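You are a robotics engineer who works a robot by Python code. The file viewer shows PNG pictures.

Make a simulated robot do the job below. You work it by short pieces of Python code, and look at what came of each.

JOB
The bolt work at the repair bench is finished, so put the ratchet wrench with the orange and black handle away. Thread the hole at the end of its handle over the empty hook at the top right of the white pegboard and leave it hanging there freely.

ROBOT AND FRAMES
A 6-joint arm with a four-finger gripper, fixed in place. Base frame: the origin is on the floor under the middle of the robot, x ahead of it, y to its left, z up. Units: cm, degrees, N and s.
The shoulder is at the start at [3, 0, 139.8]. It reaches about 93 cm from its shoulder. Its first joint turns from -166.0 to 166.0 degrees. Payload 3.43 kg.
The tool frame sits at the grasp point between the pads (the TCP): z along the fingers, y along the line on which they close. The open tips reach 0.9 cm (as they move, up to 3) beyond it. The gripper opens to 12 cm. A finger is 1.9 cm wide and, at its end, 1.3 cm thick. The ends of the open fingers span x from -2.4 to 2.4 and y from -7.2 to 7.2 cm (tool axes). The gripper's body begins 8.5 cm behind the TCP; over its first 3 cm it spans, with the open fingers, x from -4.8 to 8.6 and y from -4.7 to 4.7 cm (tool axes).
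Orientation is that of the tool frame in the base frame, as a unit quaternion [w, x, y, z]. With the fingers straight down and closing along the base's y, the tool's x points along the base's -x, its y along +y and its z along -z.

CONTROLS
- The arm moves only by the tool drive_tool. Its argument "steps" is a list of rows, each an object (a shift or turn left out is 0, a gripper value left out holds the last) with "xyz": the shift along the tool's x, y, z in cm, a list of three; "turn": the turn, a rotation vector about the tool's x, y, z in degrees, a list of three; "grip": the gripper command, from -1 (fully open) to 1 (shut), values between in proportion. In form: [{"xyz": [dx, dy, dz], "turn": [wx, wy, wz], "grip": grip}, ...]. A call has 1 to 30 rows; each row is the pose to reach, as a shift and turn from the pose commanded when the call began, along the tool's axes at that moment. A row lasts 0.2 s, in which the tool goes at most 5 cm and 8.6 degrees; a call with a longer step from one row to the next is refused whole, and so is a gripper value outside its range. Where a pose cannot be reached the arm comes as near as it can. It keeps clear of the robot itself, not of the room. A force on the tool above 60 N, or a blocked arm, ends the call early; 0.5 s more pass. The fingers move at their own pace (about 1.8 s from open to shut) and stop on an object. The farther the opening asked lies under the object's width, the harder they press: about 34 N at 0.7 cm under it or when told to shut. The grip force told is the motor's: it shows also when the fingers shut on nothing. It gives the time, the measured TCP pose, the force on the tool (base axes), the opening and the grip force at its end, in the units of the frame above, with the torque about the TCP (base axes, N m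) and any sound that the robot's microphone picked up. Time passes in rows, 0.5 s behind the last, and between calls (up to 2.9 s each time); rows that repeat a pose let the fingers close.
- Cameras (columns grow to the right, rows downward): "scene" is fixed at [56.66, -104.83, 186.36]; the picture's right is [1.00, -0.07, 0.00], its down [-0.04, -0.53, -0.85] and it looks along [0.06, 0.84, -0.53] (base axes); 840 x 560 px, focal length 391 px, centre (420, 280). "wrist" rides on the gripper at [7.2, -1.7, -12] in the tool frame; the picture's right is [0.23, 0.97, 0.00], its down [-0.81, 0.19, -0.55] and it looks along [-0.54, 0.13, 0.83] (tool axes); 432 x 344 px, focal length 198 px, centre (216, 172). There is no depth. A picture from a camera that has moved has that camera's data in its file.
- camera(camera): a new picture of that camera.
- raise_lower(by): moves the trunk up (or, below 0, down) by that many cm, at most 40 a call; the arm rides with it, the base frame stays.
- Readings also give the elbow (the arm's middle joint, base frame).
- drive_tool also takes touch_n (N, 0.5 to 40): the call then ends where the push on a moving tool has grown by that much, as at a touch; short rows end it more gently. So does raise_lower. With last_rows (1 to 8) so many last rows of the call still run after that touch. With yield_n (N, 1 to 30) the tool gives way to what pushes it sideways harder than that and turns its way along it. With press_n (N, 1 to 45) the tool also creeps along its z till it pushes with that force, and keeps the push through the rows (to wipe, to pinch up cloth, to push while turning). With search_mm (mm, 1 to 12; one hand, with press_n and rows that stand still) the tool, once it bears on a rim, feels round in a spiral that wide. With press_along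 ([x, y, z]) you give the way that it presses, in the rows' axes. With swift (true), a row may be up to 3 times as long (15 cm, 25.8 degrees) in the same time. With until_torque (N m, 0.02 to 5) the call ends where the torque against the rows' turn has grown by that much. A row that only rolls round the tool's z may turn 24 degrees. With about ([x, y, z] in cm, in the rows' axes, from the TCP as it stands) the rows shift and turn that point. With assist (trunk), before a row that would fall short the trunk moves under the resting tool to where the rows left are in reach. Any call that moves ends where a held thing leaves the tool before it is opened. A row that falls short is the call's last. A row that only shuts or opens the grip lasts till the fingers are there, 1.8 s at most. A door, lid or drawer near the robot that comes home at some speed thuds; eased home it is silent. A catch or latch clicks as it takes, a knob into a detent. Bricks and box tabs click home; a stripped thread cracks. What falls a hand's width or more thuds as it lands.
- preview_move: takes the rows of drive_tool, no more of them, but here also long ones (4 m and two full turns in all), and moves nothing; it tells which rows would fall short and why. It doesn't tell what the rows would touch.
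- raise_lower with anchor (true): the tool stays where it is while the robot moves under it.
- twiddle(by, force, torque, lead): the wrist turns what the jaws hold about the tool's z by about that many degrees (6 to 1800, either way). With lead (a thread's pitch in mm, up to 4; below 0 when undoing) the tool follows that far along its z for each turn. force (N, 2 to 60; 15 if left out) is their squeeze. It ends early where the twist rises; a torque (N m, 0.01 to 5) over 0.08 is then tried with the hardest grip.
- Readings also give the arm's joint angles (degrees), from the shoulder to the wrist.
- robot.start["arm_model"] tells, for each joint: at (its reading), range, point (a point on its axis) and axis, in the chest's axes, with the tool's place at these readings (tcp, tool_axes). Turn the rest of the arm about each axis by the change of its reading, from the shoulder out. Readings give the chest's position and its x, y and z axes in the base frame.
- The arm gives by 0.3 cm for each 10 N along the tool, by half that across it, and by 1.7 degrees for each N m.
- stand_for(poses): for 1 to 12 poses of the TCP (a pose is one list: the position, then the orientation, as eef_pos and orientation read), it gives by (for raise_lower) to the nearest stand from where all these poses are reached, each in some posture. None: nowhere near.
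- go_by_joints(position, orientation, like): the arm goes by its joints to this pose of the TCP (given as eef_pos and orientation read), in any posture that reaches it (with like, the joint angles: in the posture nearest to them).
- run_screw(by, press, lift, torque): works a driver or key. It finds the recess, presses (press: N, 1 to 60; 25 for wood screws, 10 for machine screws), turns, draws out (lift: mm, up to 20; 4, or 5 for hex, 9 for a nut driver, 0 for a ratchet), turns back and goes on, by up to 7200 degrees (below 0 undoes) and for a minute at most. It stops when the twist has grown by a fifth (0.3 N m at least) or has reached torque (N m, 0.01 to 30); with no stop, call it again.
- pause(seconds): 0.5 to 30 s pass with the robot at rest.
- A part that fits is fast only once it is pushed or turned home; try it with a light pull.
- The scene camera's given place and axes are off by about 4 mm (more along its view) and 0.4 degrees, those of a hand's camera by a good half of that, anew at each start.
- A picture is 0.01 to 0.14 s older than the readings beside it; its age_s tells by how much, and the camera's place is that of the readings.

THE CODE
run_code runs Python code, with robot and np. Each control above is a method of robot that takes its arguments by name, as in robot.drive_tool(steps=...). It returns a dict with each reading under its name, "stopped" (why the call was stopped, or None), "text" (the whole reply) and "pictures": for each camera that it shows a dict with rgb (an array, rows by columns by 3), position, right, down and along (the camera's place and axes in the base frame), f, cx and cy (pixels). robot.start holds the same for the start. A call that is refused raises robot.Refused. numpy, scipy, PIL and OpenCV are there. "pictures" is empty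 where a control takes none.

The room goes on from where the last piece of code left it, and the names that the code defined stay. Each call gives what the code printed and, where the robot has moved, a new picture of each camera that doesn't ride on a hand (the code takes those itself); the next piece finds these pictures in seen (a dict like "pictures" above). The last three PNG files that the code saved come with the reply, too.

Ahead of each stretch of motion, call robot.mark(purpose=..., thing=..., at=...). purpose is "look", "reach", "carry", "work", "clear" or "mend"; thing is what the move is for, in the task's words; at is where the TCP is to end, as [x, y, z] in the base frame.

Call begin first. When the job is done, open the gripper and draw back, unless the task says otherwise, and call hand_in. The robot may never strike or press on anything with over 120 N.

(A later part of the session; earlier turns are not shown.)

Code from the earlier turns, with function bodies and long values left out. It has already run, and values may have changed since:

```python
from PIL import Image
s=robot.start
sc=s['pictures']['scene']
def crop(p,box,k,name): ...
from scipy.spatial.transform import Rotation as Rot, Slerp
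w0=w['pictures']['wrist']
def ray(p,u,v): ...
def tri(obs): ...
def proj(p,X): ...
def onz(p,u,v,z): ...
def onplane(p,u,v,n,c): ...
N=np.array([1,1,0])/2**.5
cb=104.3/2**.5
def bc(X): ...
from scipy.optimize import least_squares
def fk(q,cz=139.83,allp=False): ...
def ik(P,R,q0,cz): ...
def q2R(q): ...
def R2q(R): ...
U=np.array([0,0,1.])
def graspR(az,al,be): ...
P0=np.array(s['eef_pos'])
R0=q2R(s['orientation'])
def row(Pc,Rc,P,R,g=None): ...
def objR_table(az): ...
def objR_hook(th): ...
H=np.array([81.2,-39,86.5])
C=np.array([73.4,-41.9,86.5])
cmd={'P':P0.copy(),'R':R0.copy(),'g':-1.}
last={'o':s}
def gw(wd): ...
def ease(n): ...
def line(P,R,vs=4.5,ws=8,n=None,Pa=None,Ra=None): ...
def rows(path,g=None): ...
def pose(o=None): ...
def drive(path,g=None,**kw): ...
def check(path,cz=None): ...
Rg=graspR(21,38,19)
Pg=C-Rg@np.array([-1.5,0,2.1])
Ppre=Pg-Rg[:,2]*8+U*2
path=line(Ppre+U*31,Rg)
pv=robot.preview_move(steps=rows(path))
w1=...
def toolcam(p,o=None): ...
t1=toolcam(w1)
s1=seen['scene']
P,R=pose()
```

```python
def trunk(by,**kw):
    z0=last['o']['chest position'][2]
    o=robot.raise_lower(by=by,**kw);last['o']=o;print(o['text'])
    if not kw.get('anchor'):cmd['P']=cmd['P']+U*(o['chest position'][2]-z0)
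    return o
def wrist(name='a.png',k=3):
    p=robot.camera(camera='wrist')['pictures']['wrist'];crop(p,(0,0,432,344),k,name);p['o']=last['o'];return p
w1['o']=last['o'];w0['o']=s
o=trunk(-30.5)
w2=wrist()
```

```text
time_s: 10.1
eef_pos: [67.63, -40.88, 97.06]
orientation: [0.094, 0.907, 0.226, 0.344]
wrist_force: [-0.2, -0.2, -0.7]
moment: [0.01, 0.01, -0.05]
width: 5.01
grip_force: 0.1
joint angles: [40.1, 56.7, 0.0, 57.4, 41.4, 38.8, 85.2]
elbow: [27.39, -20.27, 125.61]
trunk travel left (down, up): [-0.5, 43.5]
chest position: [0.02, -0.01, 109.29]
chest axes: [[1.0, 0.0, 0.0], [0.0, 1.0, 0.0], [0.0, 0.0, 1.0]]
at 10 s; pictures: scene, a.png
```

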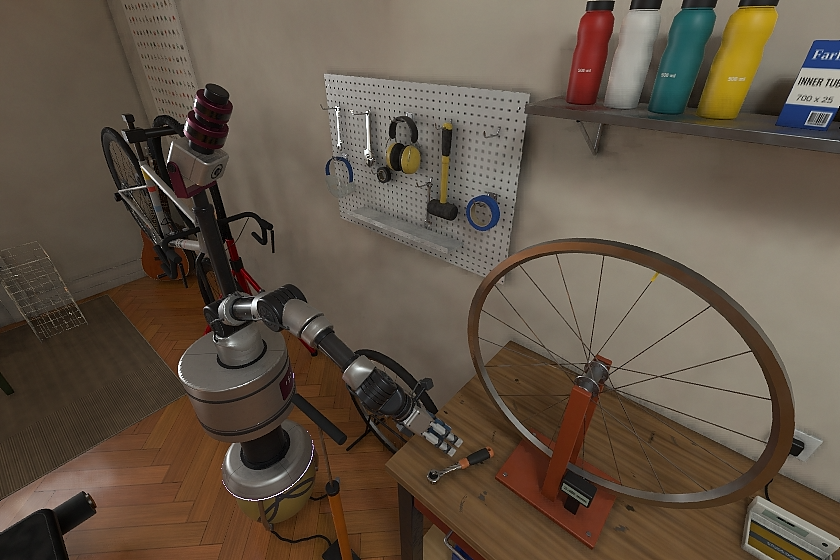

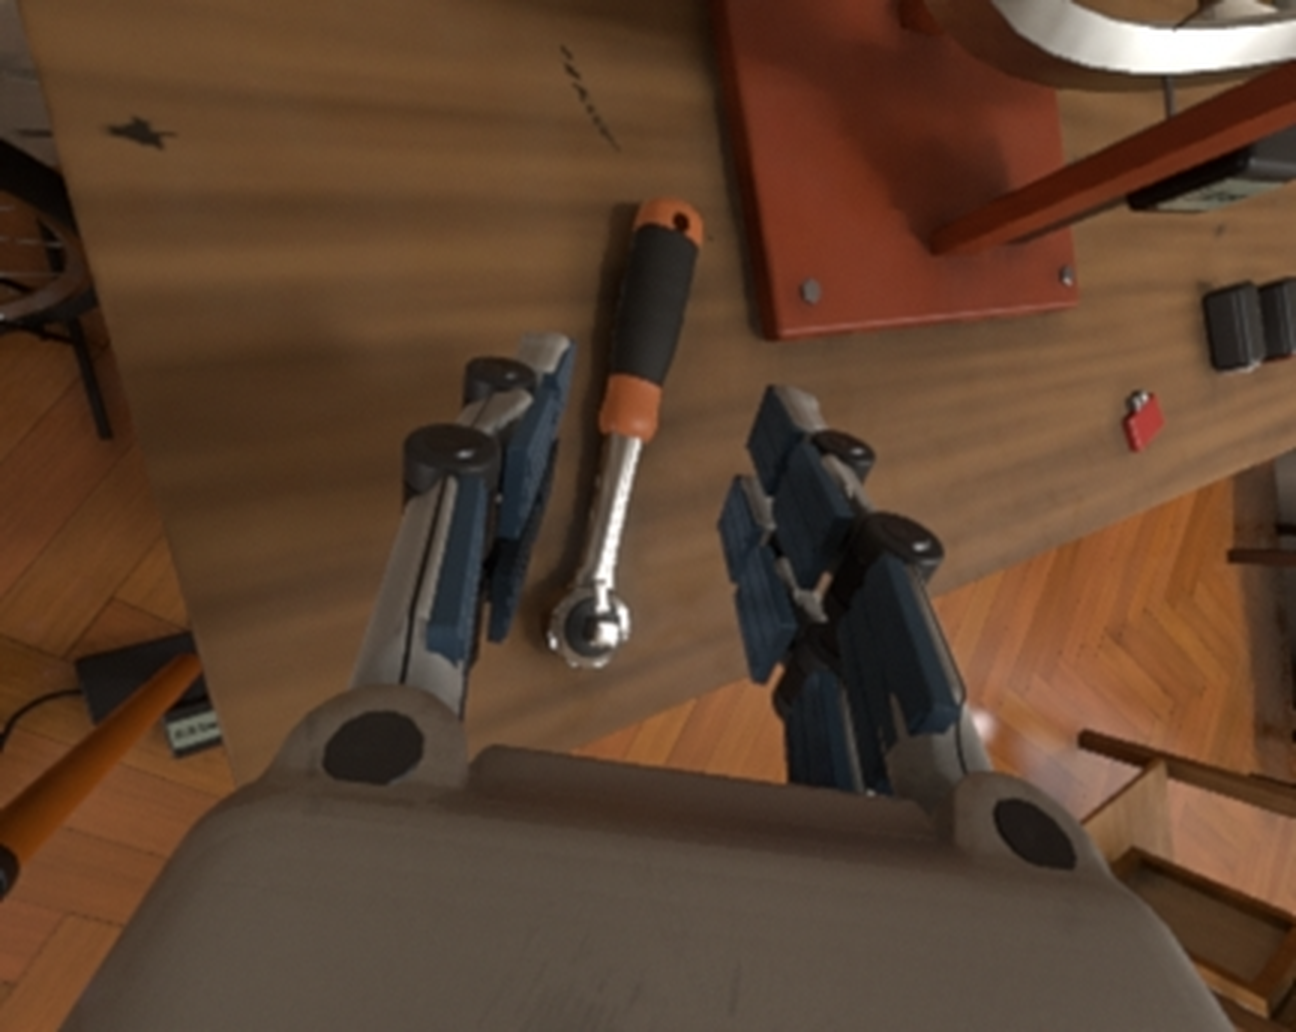

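```python
def avg(cam,n=6):
    ps=[robot.camera(camera=cam)['pictures'][cam] for _ in range(n)]
    p=dict(ps[-1]);p['rgb']=np.mean([np.asarray(q['rgb'],float) for q in ps],0);p['o']=last['o'];return p
def cropg(p,box,k,name,gam=1.0,pts=()):
    from PIL import ImageDraw
    a=255*(np.clip(np.asarray(p['rgb'],float),0,255)/255)**gam
    im=Image.fromarray(a.astype('uint8')).crop(box);im=im.resize((im.width*k,im.height*k),Image.BICUBIC)
    d=ImageDraw.Draw(im)
    for X in pts:
        u,v=(proj(p,X)-box[:2])*k;d.ellipse([u-2,v-2,u+2,v+2],fill=(0,255,0))
    im.save(name)
w2=avg('wrist');s2=avg('scene')
cropg(w2,(190,55,250,155),11,'a.png',.7)
cropg(w2,(170,135,230,235),11,'b.png',.7)
cropg(s2,(420,435,505,492),14,'c.png',.7)
for n,a,b,c in [('boltFL',(505,474.7),(587/3,397/3),(811/3,291/3)),('plateFL',(495.3,477.5),(570/3,418/3),(778/3,334/3)),('mark',(445.7,412.3),(263/3,357/3),(138/3,132/3))]:
    print(n,tri([(sc,*a),(w2,*c)]),tri([(w1,*b),(w2,*c)]))
```

```text
boltFL (array([ 83.403, -46.689,  87.815]), [0.04, 0.04]) (array([ 83.8  , -46.758,  87.484]), [0.1, 0.1])
plateFL (array([ 80.949, -46.714,  86.954]), [0.12, 0.12]) (array([ 81.343, -46.686,  86.713]), [0.14, 0.14])
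mark (array([ 70.375, -24.976,  86.912]), [0.09, 0.09]) (array([ 70.667, -24.253,  85.369]), [0.07, 0.07])
at 10 s; pictures: a.png, b.png, c.png
```

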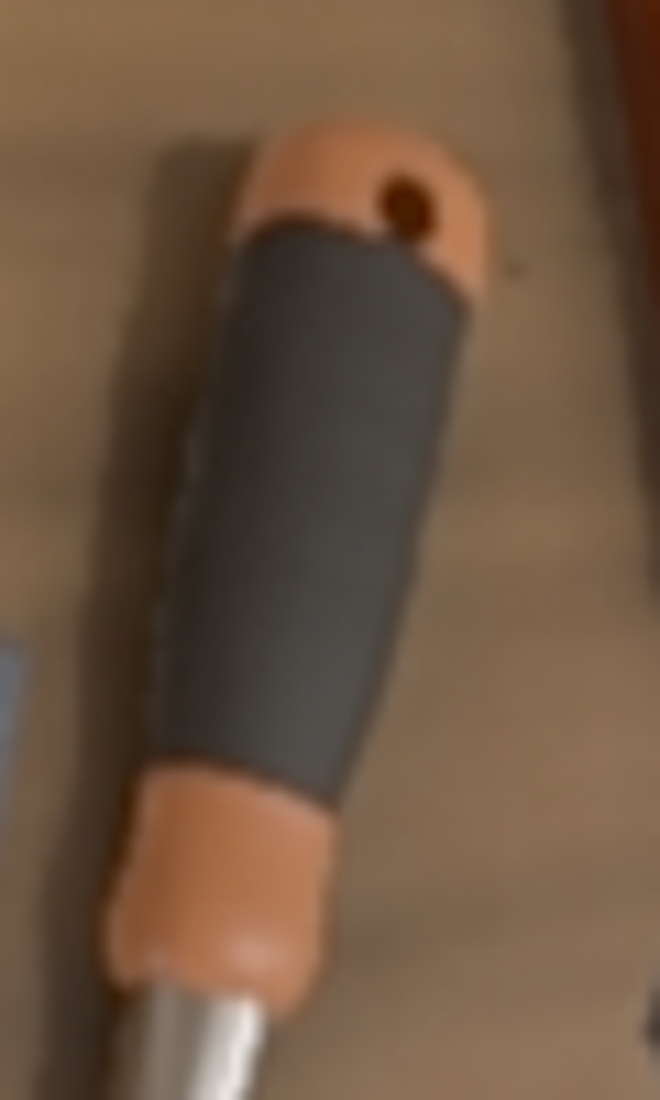

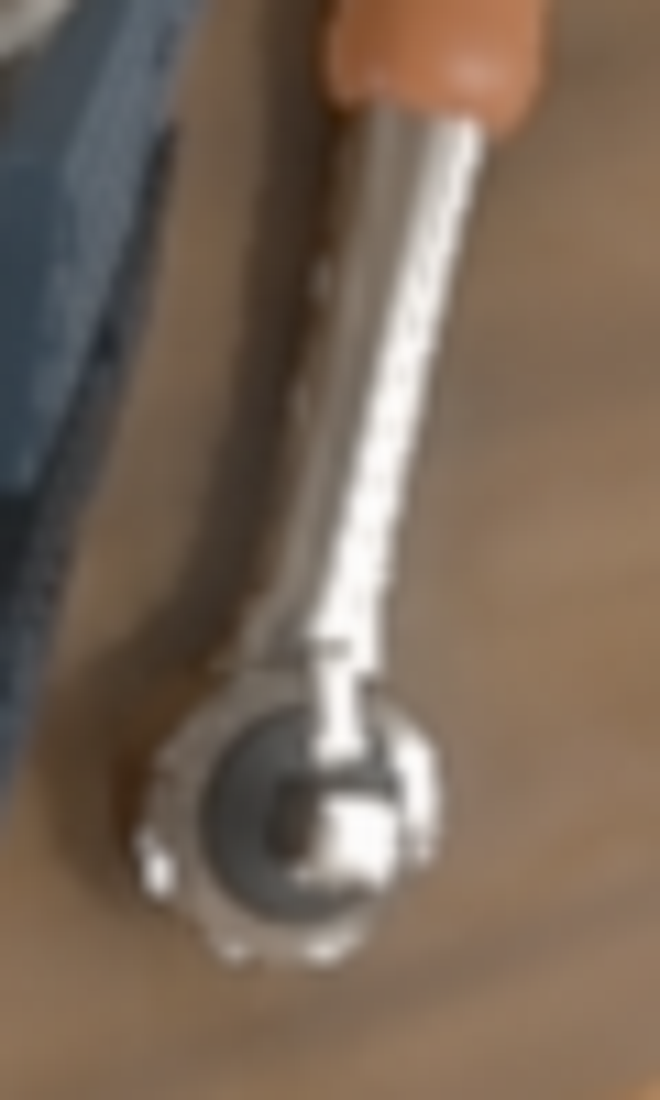

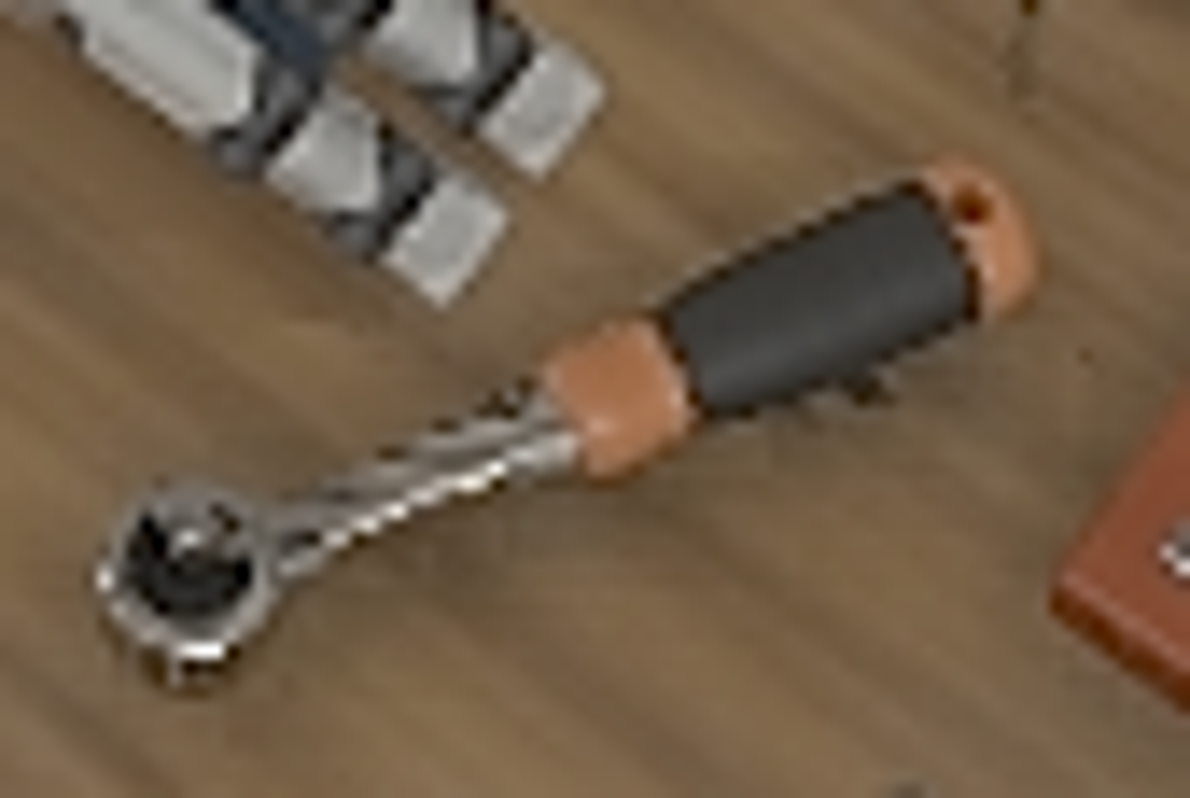

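```python
A=lambda u,v:(190+u/11,55+v/11);B=lambda u,v:(170+u/11,135+v/11);S=lambda u,v:(420+u/14,435+v/14)
pts={'hole':(A(407,207),S(968,207)),'disc':(B(302,815),S(188,560)),'collar0mid':(A(215,950),S(590,408)),'collar1mid':(A(240,795),S(675,368)),'blackendmid':(A(353,275),S(945,250)),'dot':(A(516,268),S(1085,355))}
for n,(a,b) in pts.items():print(n,tri([(w2,*a),(s2,*b)]))
def wid(p,a,b,X):
    o,d1=ray(p,*a);_,d2=ray(p,*b);return np.linalg.norm(X-o)*np.arccos(d1@d2)
print('w black',wid(w2,A(178,500),A(422,540),np.array([77.5,-41,87])),'s',wid(s2,S(780,235),S(835,385),np.array([77.5,-41,87])))
print('w collar',wid(w2,A(105,935),A(325,965),np.array([72.6,-42.6,87])),'s',wid(s2,S(568,342),S(615,478),np.array([72.6,-42.6,87])))
print('w neck',wid(w2,A(140,775),A(338,815),np.array([74.5,-42,87])))
print('w end',wid(w2,A(232,245),A(476,305),np.array([80.5,-40,87])))
print('hole',wid(w2,A(378,205),A(438,210),np.array([80.8,-39.6,88.4])),wid(w2,A(402,172),A(412,243),np.array([80.8,-39.6,88.4])))
print('shank',wid(w2,B(305,330),B(432,350),np.array([69,-44,87])))
import cv2
from scipy.ndimage import map_coordinates,gaussian_filter
def samp(p,X,ch=None):
    uv=proj(p,X.reshape(-1,3));g=np.asarray(p['rgb'],float);g=g.mean(2) if ch is None else g[...,ch]
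    return map_coordinates(g,[uv[:,1]-.5,uv[:,0]-.5],order=1).reshape(X.shape[:-1])
# scratch + mark heights from two wrist views
for n,b,c in [('scr1',(453,290),(563,48)),('scr2',(480,330),(620,150)),('mark',(263,357),(138,132))]:
    print(n,tri([(w1,b[0]/3,b[1]/3),(w2,c[0]/3,c[1]/3)]))
print('platebottom',tri([(w2,768/3,341/3),(s2,*S(1052,608))]))
```

```text
hole (array([ 80.634, -39.616,  88.35 ]), [0.05, 0.05])
disc (array([ 64.601, -45.489,  87.907]), [0.08, 0.08])
collar0mid (array([ 72.619, -42.603,  87.247]), [0.05, 0.05])
collar1mid (array([ 74.37 , -41.893,  87.198]), [0.11, 0.11])
blackendmid (array([ 80.276, -39.74 ,  87.227]), [0.01, 0.01])
dot (array([ 82.766, -41.567,  86.255]), [0.02, 0.02])
w black 2.883862117254574 s 2.8510462342762004
w collar 2.5355096460681463 s 2.5225168217742606
w neck 2.3282935937474467
w end 2.966751894654273
hole 0.6800125354230796 0.7301393022557919
shank 1.447184631532147
scr1 (array([ 84.65 , -32.004,  85.615]), [0.02, 0.02])
scr2 (array([ 83.331, -35.927,  85.343]), [0.25, 0.25])
mark (array([ 70.667, -24.253,  85.369]), [0.07, 0.07])
platebottom (array([ 80.873, -46.695,  86.345]), [0.02, 0.02])
at 10 s; pictures: none, as the robot has not moved
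```

```python
az0=20.3;Ro=objR_table(az0);a0=Ro[:,0]
neck=np.array([74.37,-41.95,87.0])
# rectified top view of the ratchet
ss,rr=np.meshgrid(np.arange(-13,9.5,.02),np.arange(3,-3,-.02))
X=neck+ss[...,None]*a0+rr[...,None]*Ro[:,1]
im=np.stack([samp(w2,X,c) for c in range(3)],-1);im=(255*(im/255)**.7).astype('uint8').copy()
for k in range(-13,10):cv2.line(im,(int((k+13)*50),0),(int((k+13)*50),25),(0,255,0),1);cv2.putText(im,str(k),(int((k+13)*50)+2,20),0,.4,(255,255,255))
Image.fromarray(im).save('a.png')
H=np.array([80.65,-39.62,87.0])
for az,al,be in [(14.5,50,7),(15,52,7),(14,48,8),(13,45,8),(16,55,6)]:
    R=graspR(az,al,be);K=neck-a0*0.5+R@np.array([-np.sin(np.radians(al)),0,np.cos(np.radians(al))])*0.8;P=K-R@np.array([-2.4,0,2.85])
    print(az,al,be,P,np.linalg.norm(P-24.8*R[:,2]-[3,0,109.29]).round(2),ik(P,R,[35,70,0,40,50,40,85],109.29),robot.preview_move(steps=rows([(P,R)]))['text'])
    q=[0,60,0,50,70,40,70]
    for th,Hh in [(60,[82.6,9.2,164.5]),(30,[83.8,10.4,161]),(10,[85,11.6,161]),(5,[85.5,12.1,161])]:
        T=objR_hook(th)@Ro.T;R2=T@R;P2=np.array(Hh)+T@(P-H);W=P2-24.8*R2[:,2]
        q,e=ik(P2,R2,q,142);print('  ',th,W,round(np.linalg.norm(W-[3,0,142]),1),q.round(0),round(e,2))
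```

```text
14.5 50 7 [ 73.193 -41.945  89.849] 68.23 (array([41.135, 83.155,  0.   , 20.569, 49.526, 50.634, 97.227]), np.float64(4.181075237772561e-14)) every row is in reach
   60 [ 56.757 -10.62  167.418] 60.4 [11. 32.  0. 68. 86. 46. 81.] 0.0
   30 [ 59.984  -7.393 147.382] 57.7 [  7.  48.   0.  77. 136.  68.  39.] 0.0
   10 [ 65.732  -1.645 138.14 ] 62.9 [  2.  65.   0.  59. 153.  80.  35.] 0.0
   5 [ 67.703   0.326 136.224] 65.0 [ -0.  72.   0.  49. 157.  80.  35.] 0.0
15 52 7 [ 73.069 -41.987  89.825] 68.1 (array([41.741, 82.483,  0.   , 23.196, 53.654, 50.084, 92.722]), np.float64(3.4145957609284565e-14)) every row is in reach
   60 [ 56.699 -10.948 166.461] 60.0 [12. 33.  0. 70. 90. 47. 77.] 0.0
   30 [ 60.29   -7.357 146.418] 57.9 [  7.  49.   0.  77. 137.  70.  37.] 0.0
   10 [ 66.261  -1.386 137.317] 63.4 [  1.  67.   0.  56. 154.  81.  34.] 0.0
   5 [ 68.281   0.634 135.452] 65.6 [ -1.  74.   0.  45. 158.  81.  35.] 0.0
14 48 8 [ 73.307 -41.857  89.862] 68.13 (array([40.356, 81.631,  0.   , 22.659, 46.78 , 48.959, 98.755]), np.float64(1.743428595800805e-14)) every row is in reach
   60 [ 56.652 -10.006 168.346] 60.6 [11. 32.  0. 68. 82. 45. 85.] 0.0
   30 [ 59.517  -7.141 148.366] 57.3 [  7.  46.   0.  79. 136.  65.  38.] 0.0
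   10 [ 65.033  -1.625 139.013] 62.1 [  2.  63.   0.  62. 153.  79.  34.] 0.0
   5 [ 66.951   0.294 137.051] 64.1 [ -0.  69.   0.  53. 157.  79.  34.] 0.0
13 45 8 [ 73.5   -41.8    89.884] 68.41 (array([ 39.362,  85.701,   0.   ,  12.5  ,  38.86 ,  52.805, 108.321]), np.float64(0.004486059005157821)) every row is in reach
   60 [ 56.814  -9.395 169.763] 61.3 [10. 32.  0. 65. 75. 44. 92.] 0.0
   30 [ 59.126  -7.083 149.867] 57.1 [  7.  44.   0.  79. 134.  62.  41.] 0.0
   10 [ 64.289  -1.919 140.343] 61.3 [  2.  60.   0.  65. 152.  76.  35.] 0.0
   5 [ 66.128  -0.081 138.312] 63.2 [  0.  66.   0.  57. 156.  77.  35.] 0.0
16 55 6 [ 72.899 -42.106  89.785] 68.31 (array([42.806, 85.703,  0.   , 18.298, 56.789, 53.168, 91.439]), np.float64(9.469567679158623e-13)) every row is in reach
   60 [ 56.919 -11.725 165.025] 59.8 [12. 34.  0. 71. 95. 50. 73.] 0.0
   30 [ 61.055  -7.588 144.977] 58.6 [  7.  51.   0.  74. 138.  74.  37.] 0.0
   10 [ 67.359  -1.285 136.092] 64.6 [  1.  71.   0.  51. 155.  83.  35.] 0.0
   5 [ 69.452   0.808 134.305] 66.9 [ -1.  79.   0.  36. 159.  81.  36.] 0.0
at 10 s; pictures: scene, a.png
```

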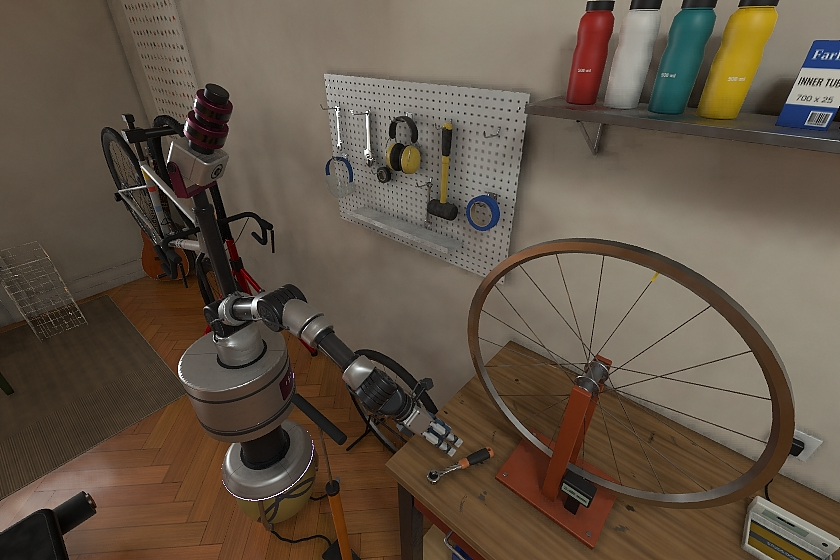

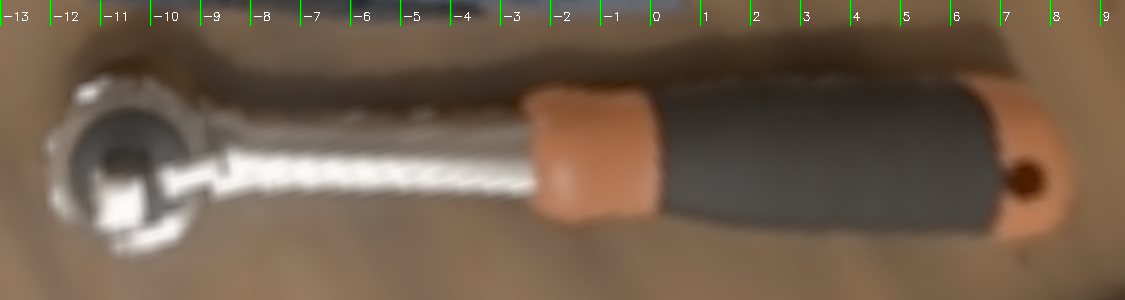

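```python
al=50;Rg=graspR(14.5,al,8)
K=neck-a0*0.9+Rg@np.array([-np.sin(np.radians(al)),0,np.cos(np.radians(al))])*0.8
Pg=K-Rg@np.array([-2.4,0,2.85]);print(Pg,np.linalg.norm(Pg-24.8*Rg[:,2]-[3,0,109.29]))
robot.mark(purpose='reach',thing='ratchet wrench',at=list(map(float,Pg)))
path=line(Pg+U*1.0-Rg[:,2]*0.6,Rg,vs=2,ws=4);check(path)
o=drive(path,gw(4.2))
w3=avg('wrist');s3=avg('scene')
cropg(w3,(110,20,330,240),5,'a.png',.7,[np.array([80.634,-39.616,88.35]),neck])
cropg(s3,(400,410,505,492),11,'b.png',.7)
```

```text
[ 72.806 -42.036  89.843] 67.77192383784312
0 [ 68.  -41.1  96.9] [40. 58.  0. 56. 43. 39. 86.] 0.0
3 [ 71.  -41.8  92.9] [41. 70.  0. 42. 51. 44. 88.] 0.0
5 [ 72.3 -42.1  91.2] [42. 77.  0. 32. 53. 47. 91.] 0.0
time_s: 11.8
eef_pos: [72.06, -41.9, 90.96]
orientation: [0.007, 0.893, 0.145, 0.426]
wrist_force: [-0.1, -0.5, 0.9]
moment: [0.05, 0.01, 0.0]
width: 4.2
grip_force: 0.0
joint angles: [41.6, 76.1, 0.0, 33.3, 53.5, 47.0, 90.1]
elbow: [29.42, -23.52, 114.22]
joints allow a turn about the tool's z of: [80.0, -260.0]
trunk travel left (down, up): [-0.5, 43.5]
chest position: [0.03, -0.03, 109.28]
chest axes: [[1.0, 0.0, -0.0001], [0.0, 1.0, 0.0002], [0.0001, -0.0002, 1.0]]
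stopped None
err [-0.287  0.199 -0.264] [0.173 0.056 0.295]
at 12 s; pictures: scene, a.png, b.png
```

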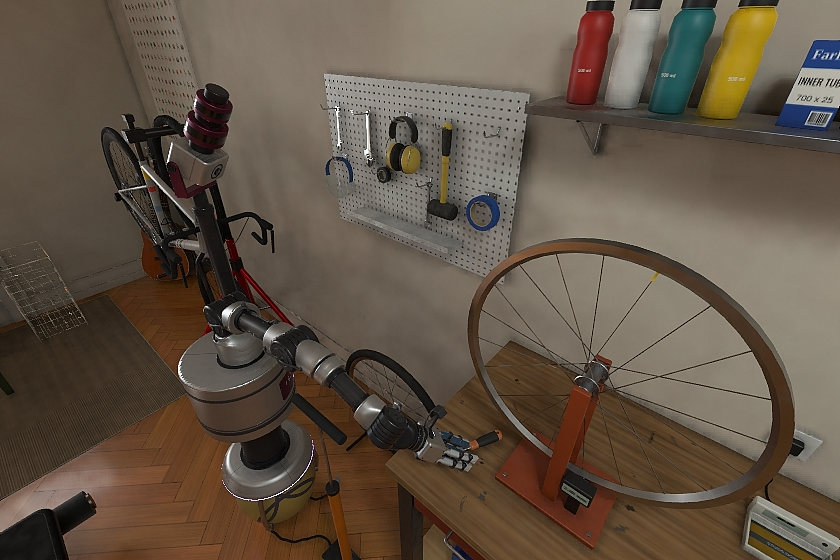

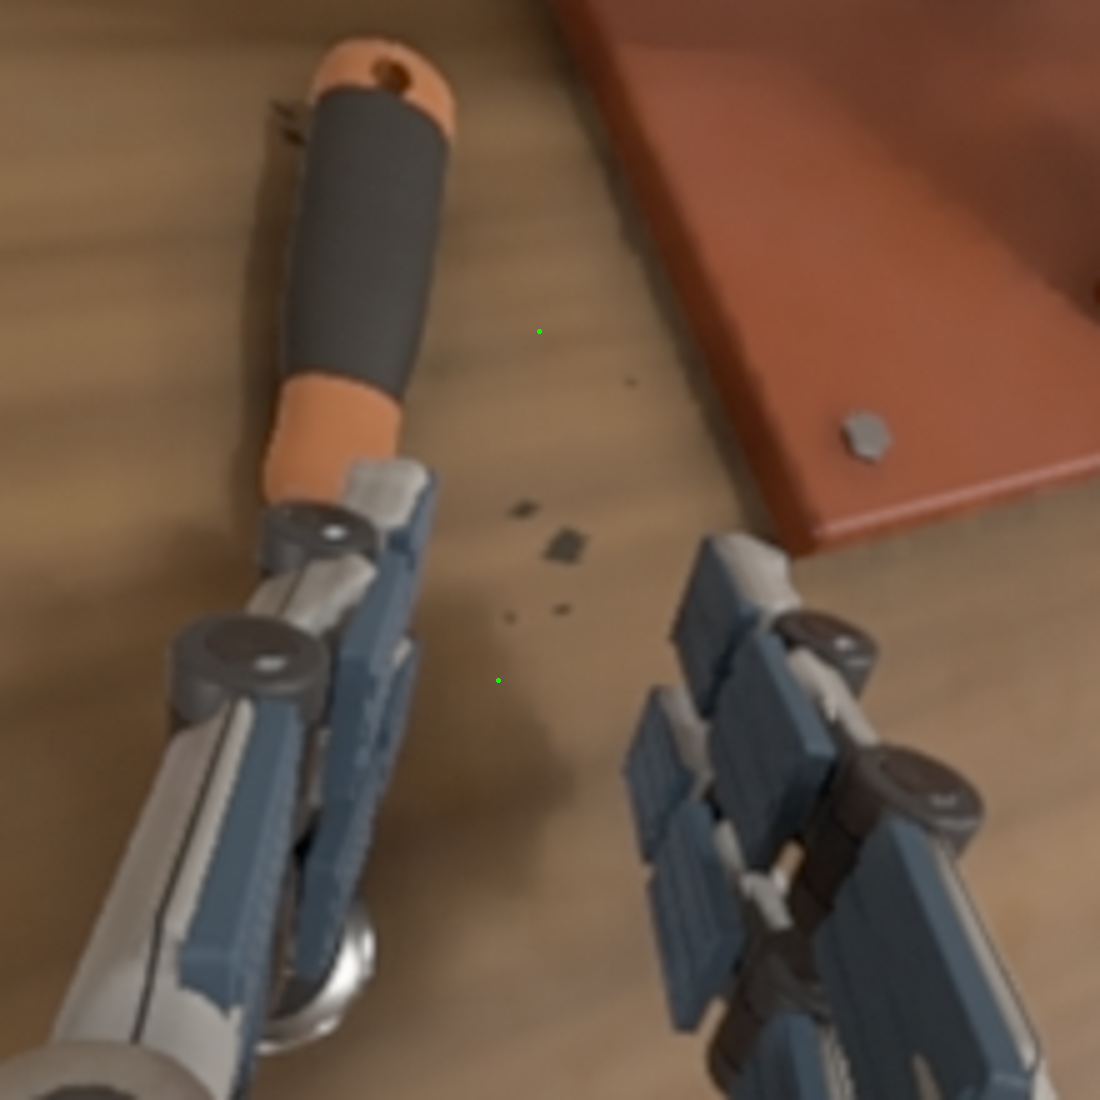

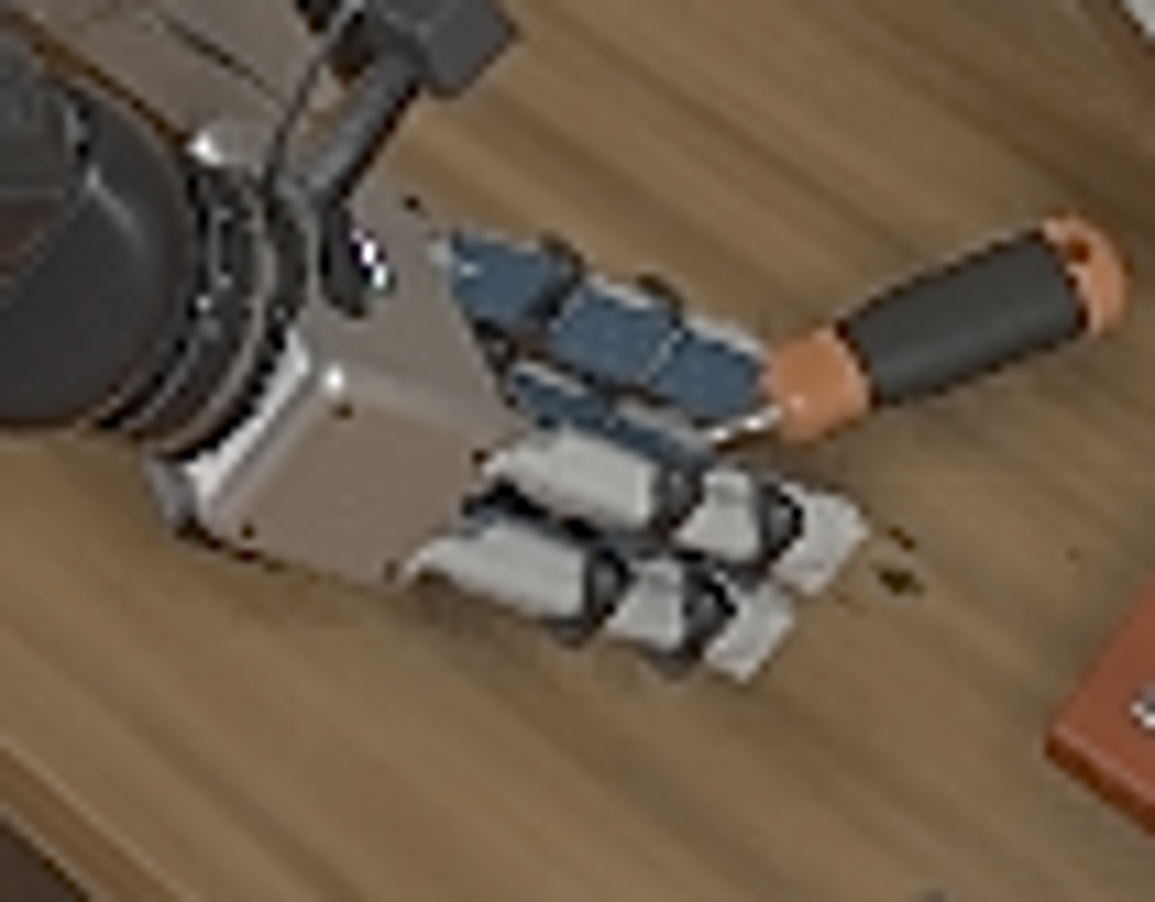

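```python
A=lambda u,v:(110+u/5,20+v/5);S=lambda u,v:(400+u/11,410+v/11)
pts={'hole':(A(391,75),S(1078,252)),'collar1mid':(A(342,392),S(853,365)),'blackendmid':(A(380,122),S(1062,285)),'spot':(A(566,546),S(898,580)),'dot':(A(630,382),S(1073,555)),'bolt':(A(867,435),(505,474.7))}
for n,(a,b) in pts.items():print(n,tri([(w3,*a),(s3,*b)]))
print(tri([(w2,190+516/11,55+268/11),(w3,*A(630,382))]))
print('head',onz(w3,*A(300,965),87.7))
crop(w3,(0,0,432,344),3,'a.png')
print(w3['position'],w3['age_s'])
```

```text
hole (array([ 84.364, -34.573,  88.278]), [0.19, 0.19])
collar1mid (array([ 77.937, -36.851,  87.501]), [0.15, 0.15])
blackendmid (array([ 84.023, -34.726,  87.353]), [0.07, 0.07])
spot (array([ 78.145, -42.068,  86.357]), [0.1, 0.1])
dot (array([ 82.654, -41.773,  86.374]), [0.13, 0.13])
bolt (array([ 83.298, -46.833,  87.961]), [0.03, 0.03])
(array([ 84.356, -42.06 ,  84.292]), [0.01, 0.01])
head [ 68.145 -40.958  87.7  ]
[ 66.87 -39.91 103.85] 0.114
at 12 s; pictures: a.png
```

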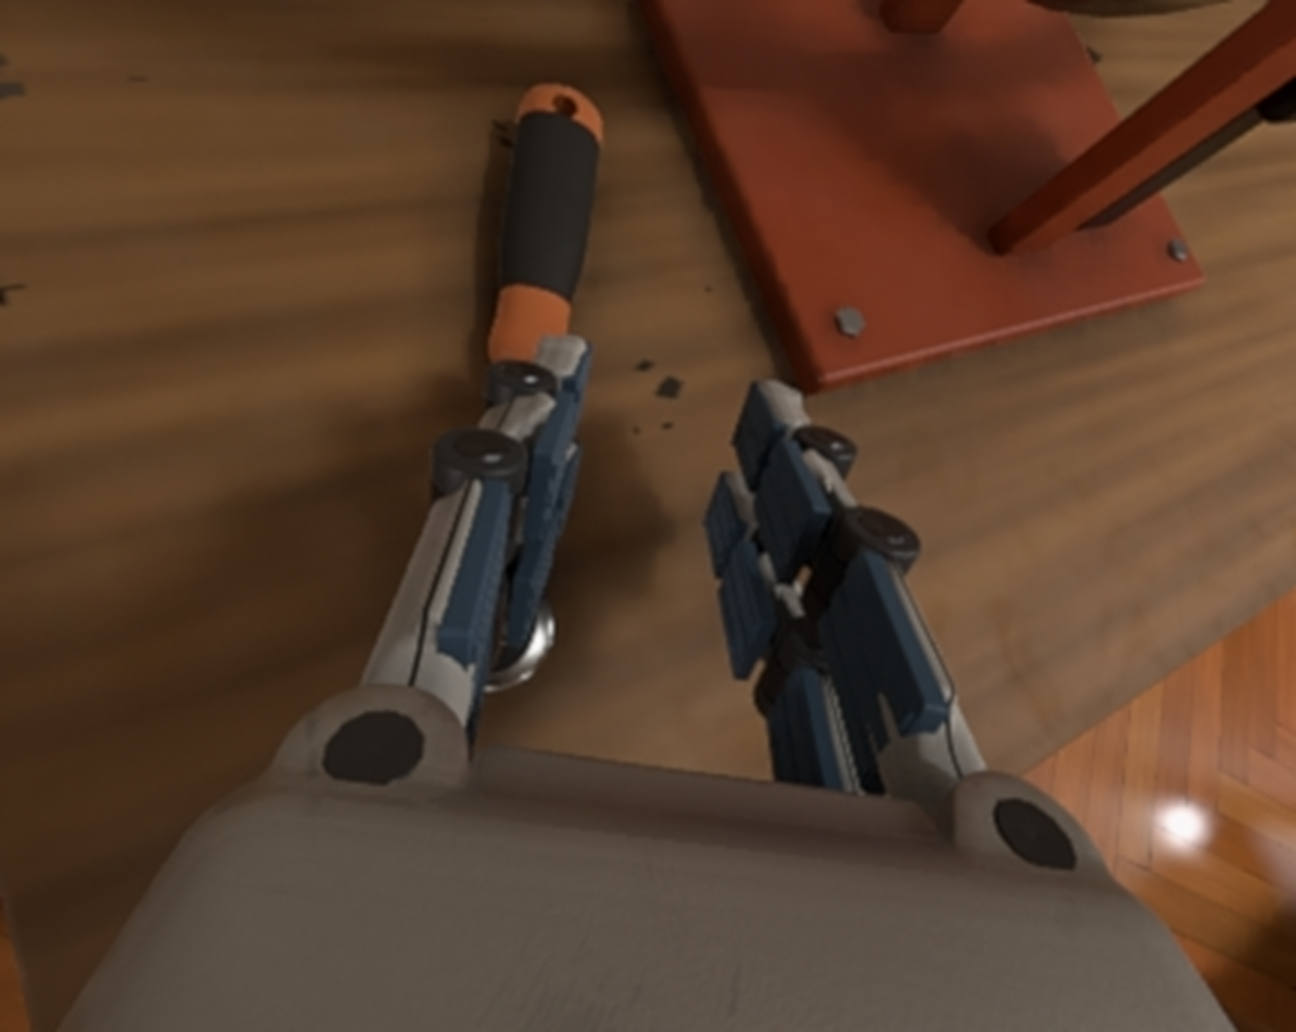

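```python
def blob(p,u,v,r,sign=-1,ch=None):
    g=np.asarray(p['rgb'],float);g=g.mean(2) if ch is None else g[...,ch]
    for _ in range(4):
        yy,xx=np.mgrid[int(v-r-3):int(v+r+4),int(u-r-3):int(u+r+4)]
        d=np.hypot(xx+.5-u,yy+.5-v);gg=g[np.clip(yy,0,g.shape[0]-1),np.clip(xx,0,g.shape[1]-1)]
        bg=np.median(gg[(d>r)&(d<r+2.5)]);wt=np.clip(sign*(gg-bg),0,None)*(d<=r);wt=np.clip(wt-.2*wt.max(),0,None)
        u,v=((xx+.5)*wt).sum()/wt.sum(),((yy+.5)*wt).sum()/wt.sum()
    return u,v
cams={'s':s2,'s3':s3,'w0':w0,'w1':w1,'w2':w2,'w3':w3}
F={'boltFL':[('s',blob(s2,505,474.7,3,1,2)),('w1',blob(w1,587/3,397/3,3,1,2)),('w2',blob(w2,811/3,291/3,5,1,2)),('w3',blob(w3,850/3,321/3,6,1,2))],
'boltFR':[('s',blob(s2,588.3,534,3,1,2)),('w1',blob(w1,771/3,372/3,2.5,1,2)),('w2',blob(w2,1066/3,275/3,3,1,2)),('w3',blob(w3,1178/3,249/3,3.5,1,2))],
'mark':[('s',blob(sc,445.7,412.3,3.5)),('w1',blob(w1,263/3,357/3,4.5)),('w2',blob(w2,138/3,132/3,11))],
'dot':[('s',blob(s2,497.5,460.4,1.5)),('w2',blob(w2,236.9,79.4,1.6)),('w3',blob(w3,236,96.4,2))],
'spot':[('s',blob(s3,481.6,462.7,2.3)),('w3',blob(w3,223.2,129.2,5))],
'gspot':[('s',blob(s2,481.5,497,3.6,1,2)),('w1',blob(w1,580/3,488/3,3,1,2))],
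'corner':[('s',(385.5,465)),('w0',(85.3,83)),('w1',(312/3,665/3))],
'back':[('s',(510.5,340.5)),('w0',(178.7,185.5))],
'pbBL':[('s',(341,218)),('w0',(378.5,113.5))]}
def corr(p,x):
    q=dict(p);M=np.c_[p['right'],p['down'],p['along']];M2=M@Rot.from_rotvec(np.radians(x[3:6])).as_matrix()
    q['position']=p['position']+M@x[:3];q['right'],q['down'],q['along']=M2.T;return q
names=list(F);X0=np.array([tri([(cams[c],*uv) for c,uv in F[n]])[0] for n in names])
P1,R1=pose(w1['o']);t3=toolcam(w3,w3['o'])
def res(x,show=False):
    r=[x[:3]/[.4,.4,.7],x[3:6]/.4,x[6:9]/.22,x[9:12]/.22];cc={k:corr(v,x[:6] if k[0]=='s' else x[6:12]) for k,v in cams.items()}
    X=x[14:].reshape(-1,3)
    for n,Xi in zip(names,X):
        sg=1. if n in('corner','back','pbBL') else .35
        e=[(proj(cc[c],Xi)-uv) for c,uv in F[n]];r+=[k/sg for k in e]
        if show:print(n,Xi,np.round(e,2).tolist())
        if n in('mark','dot','spot','gspot','corner','back'):r.append([(Xi[2]-x[12])/.05])
    for xt,uv in [(-2.4,(612,947)),(2.4,(737,788))]:
        r.append((proj(cc['s'],P1+R1@np.array([xt,3.6,x[13]]))-(390+uv[0]/9,265+uv[1]/9))/.7)
    tc=corr(t1,x[6:12])
    r.append((proj(tc,[2.4,2.5,x[13]])-(768/3,387/3))/1);r.append((proj(tc,[2.4,-2.5,x[13]])-(574/3,341/3))/1)
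    return np.concatenate(r)
sol=least_squares(res,np.r_[np.zeros(12),86,2.65,X0.ravel()]);res(sol.x,True)
print(sol.x[:14],np.sqrt(np.diag(np.linalg.inv(sol.jac.T@sol.jac)))[:14],sol.cost)
xs,xw=sol.x[:6].copy(),sol.x[6:12].copy()
for n,(a,b) in pts.items():print(n,tri([(corr(w3,xw),*a),(corr(s3,xs),*b)]))
```

```text
boltFL [ 83.491 -46.93   87.513] [[0.81, -0.66], [-0.03, 0.21], [0.29, 0.43], [-0.33, 0.06]]
boltFR [ 99.151 -62.736  87.343] [[-0.33, 0.31], [0.18, 0.6], [0.41, -0.59], [-0.29, 0.03]]
mark [ 70.611 -24.609  85.667] [[-0.19, 0.22], [0.18, -0.33], [-0.07, 0.06]]
dot [ 82.985 -41.819  85.665] [[0.15, 0.24], [0.43, 0.45], [-0.52, -0.32]]
spot [ 78.361 -42.124  85.663] [[-0.11, 0.18], [-0.02, -0.07]]
gspot [ 76.972 -50.732  85.66 ] [[-0.08, 0.03], [0.05, -0.08]]
corner [ 51.88  -40.289  85.645] [[0.24, -1.52], [-2.11, -0.25], [-0.02, -0.02]]
back [99.846  7.393 85.656] [[-0.48, -0.17], [-0.53, 0.85]]
pbBL [ 31.209  73.668 109.886] [[-0.43, 0.24], [0.02, 0.35]]
[-0.206 -0.199 -0.179 -0.229  0.121 -0.009 -0.104 -0.175  0.177 -0.461
  0.025  0.1   85.659  2.797] [0.294 0.289 0.426 0.162 0.154 0.163 0.058 0.087 0.133 0.104 0.087 0.15
 0.162 0.185] 25.24174497139191
hole (array([ 84.559, -34.587,  87.805]), [0.08, 0.08])
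collar1mid (array([ 78.15 , -36.81 ,  86.905]), [0.05, 0.05])
blackendmid (array([ 84.226, -34.734,  86.856]), [0.04, 0.04])
spot (array([ 78.342, -42.103,  85.769]), [0.02, 0.02])
dot (array([ 82.864, -41.824,  85.836]), [0.04, 0.04])
bolt (array([ 83.492, -46.937,  87.478]), [0.04, 0.04])
at 12 s; pictures: none, as the robot has not moved
```

```python
cs=corr(s2,xs);c1=corr(w1,xw);c2=corr(w2,xw);c3=corr(w3,xw)
# wheel circle in its plane
rim=np.array([bc(onplane(cs,370+u/3,220+v/3,N,cb-39.3)) for u,v in [(296,320),(330,200),(450,90),(630,58),(900,120),(1150,320),(1268,560),(1200,790),(950,862),(700,815),(480,690),(350,510)]])
f=least_squares(lambda x:np.hypot(rim[:,0]-x[0],rim[:,2]-x[1])-x[2],[103,122,31]);print('wheel',f.x,f.fun.round(1));wheel=f.x
az0=19.5;Ro=objR_table(az0);a0=Ro[:,0];neck=np.array([78.15,-36.83,86.82])
ss,rr=np.meshgrid(np.arange(-13,9.5,.02),np.arange(3,-3,-.02))
def rect(p,name):
    X=neck+ss[...,None]*a0+rr[...,None]*Ro[:,1]
    im=np.stack([samp(p,X,c) for c in range(3)],-1);im=(255*(im/255)**.7).astype('uint8').copy()
    for k in range(-13,10):cv2.line(im,(int((k+13)*50),0),(int((k+13)*50),25),(0,255,0),1);cv2.putText(im,str(k),(int((k+13)*50)+2,20),0,.4,(255,255,255))
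    for y in(75,150,225):cv2.line(im,(0,y),(1200,y),(0,255,0),1)
    return im
Image.fromarray(np.vstack([rect(c3,''),rect(corr(s3,xs),'')])).save('a.png')
for az,al,be in [(14.5,50,7),(16,50,6),(16,48,7),(14,45,7),(17,52,6),(18,55,5)]:
    R=graspR(az,al,be);K=neck-a0*0.9+R@np.array([-np.sin(np.radians(al)),0,np.cos(np.radians(al))])*0.8;P=K-R@np.array([-2.4,0,2.9])
    print(az,al,be,P,np.linalg.norm(P-24.8*R[:,2]-[3,0,109.29]).round(2),ik(P,R,[35,70,0,40,50,40,85],109.29)[0].round(),bc(P+R@np.array([8.6,-1.7,-12])))
```

```text
wheel [103.233 123.05   32.   ] [-0.5 -0.4  0.3  0.4  0.6 -0.2 -0.4 -0.  -0.6  0.1  1.5 -0.8]
14.5 50 7 [ 76.556 -36.958  89.701] 67.75 [36. 80.  0. 28. 51. 44. 97.] [ 75.451  47.168 103.689]
16 50 6 [ 76.565 -37.026  89.707] 68.37 [ 37.  86.   0.  16.  47.  51. 103.] [ 75.758  47.453 103.752]
16 48 7 [ 76.675 -36.939  89.722] 68.45 [ 36.  87.   0.  13.  43.  52. 106.] [ 75.791  46.75  103.828]
14 45 7 [ 76.872 -36.867  89.746] 68.57 [ 35.  86.   0.  13.  38.  51. 112.] [ 76.219  45.741 103.996]
17 52 6 [ 76.441 -37.079  89.681] 68.33 [37. 85.  0. 18. 51. 51. 98.] [ 75.517  48.103 103.59 ]
18 55 5 [ 76.275 -37.205  89.639] 68.48 [38. 89.  0. 13. 55. 53. 97.] [ 75.429  49.167 103.365]
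at 12 s; pictures: a.png
```

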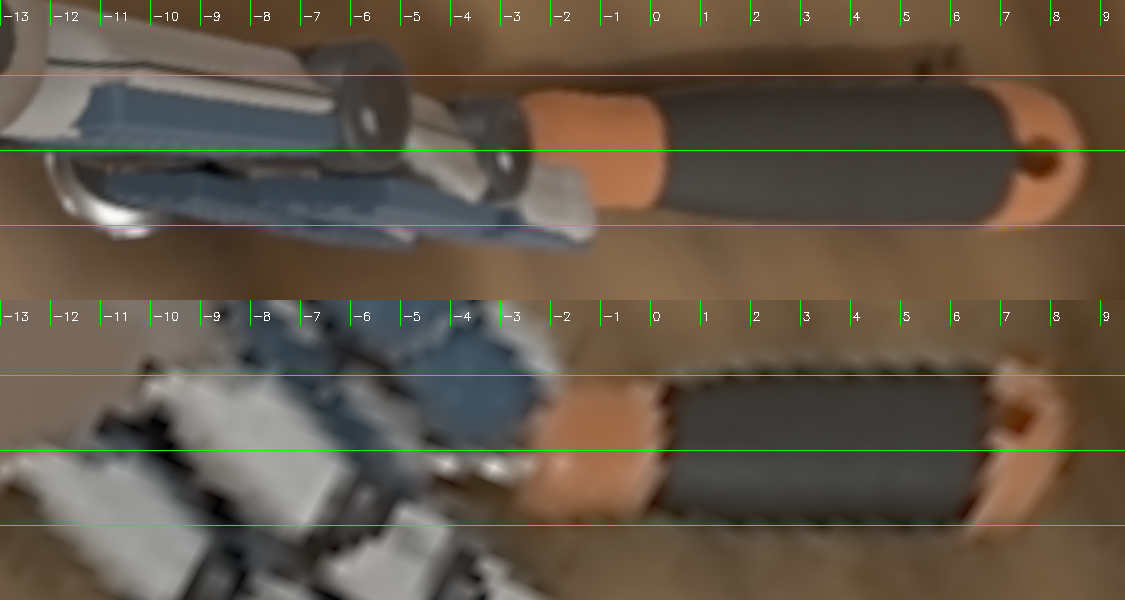

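```python
az0=18.8;Ro=objR_table(az0);a0=Ro[:,0]
al=50;Rg=graspR(14.2,al,7)
K=neck-a0*0.9+Rg@np.array([-np.sin(np.radians(al)),0,np.cos(np.radians(al))])*0.8
Pg=K-Rg@np.array([-2.4,0,2.9])
robot.mark(purpose='reach',thing='ratchet wrench',at=list(map(float,Pg)))
Pa=cmd['P'].copy();Pb=Pg+U*1.3
fr=[0,.08,.3,.58,.83,.97,1,1];hz=[1.0,2.1,2.7,2.8,2.4,1.6,.6,0]
sl=Slerp([0,1],Rot.from_matrix([cmd['R'],Rg]))
path=[(Pa+(Pb-Pa)*t+U*h,sl(t).as_matrix()) for t,h in zip(fr,hz)];check(path)
o=drive(path)
w4=avg('wrist');s4=avg('scene');c4=corr(w4,xw)
cropg(c4,(110,20,330,240),5,'a.png',.7,[np.array([84.559,-34.587,87.805]),neck])
cropg(s4,(410,395,515,477),11,'b.png',.7)
P,R=pose();print('collar in tool',R.T@(neck-a0*1.1-P))
```

```text
0 [ 72.3 -42.1  92.2] [42. 76.  0. 32. 52. 48. 92.] 0.0
3 [ 74.8 -39.1  93.9] [38. 74.  0. 32. 50. 47. 97.] 0.0
6 [ 76.6 -36.9  91.6] [36. 77.  0. 30. 50. 44. 98.] 0.0
7 [ 76.6 -36.9  91. ] [36. 78.  0. 30. 51. 44. 98.] 0.0
time_s: 13.6
eef_pos: [76.53, -36.84, 90.56]
orientation: [0.002, 0.895, 0.138, 0.424]
wrist_force: [0.6, -0.3, 0.1]
moment: [-0.05, 0.0, 0.0]
width: 4.2
grip_force: 0.1
joint angles: [35.9, 77.7, 0.0, 30.6, 50.9, 43.8, 97.3]
elbow: [31.67, -20.87, 113.35]
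joints allow a turn about the tool's z of: [70.0, -270.0]
trunk travel left (down, up): [-0.5, 43.5]
chest position: [0.04, -0.02, 109.28]
chest axes: [[1.0, 0.0, -0.0002], [0.0, 1.0, 0.0001], [0.0002, -0.0001, 1.0]]
stopped None
err [-0.023  0.104 -0.441] [0.028 0.184 0.089]
collar in tool [-2.574  0.022  2.796]
at 14 s; pictures: scene, a.png, b.png
```

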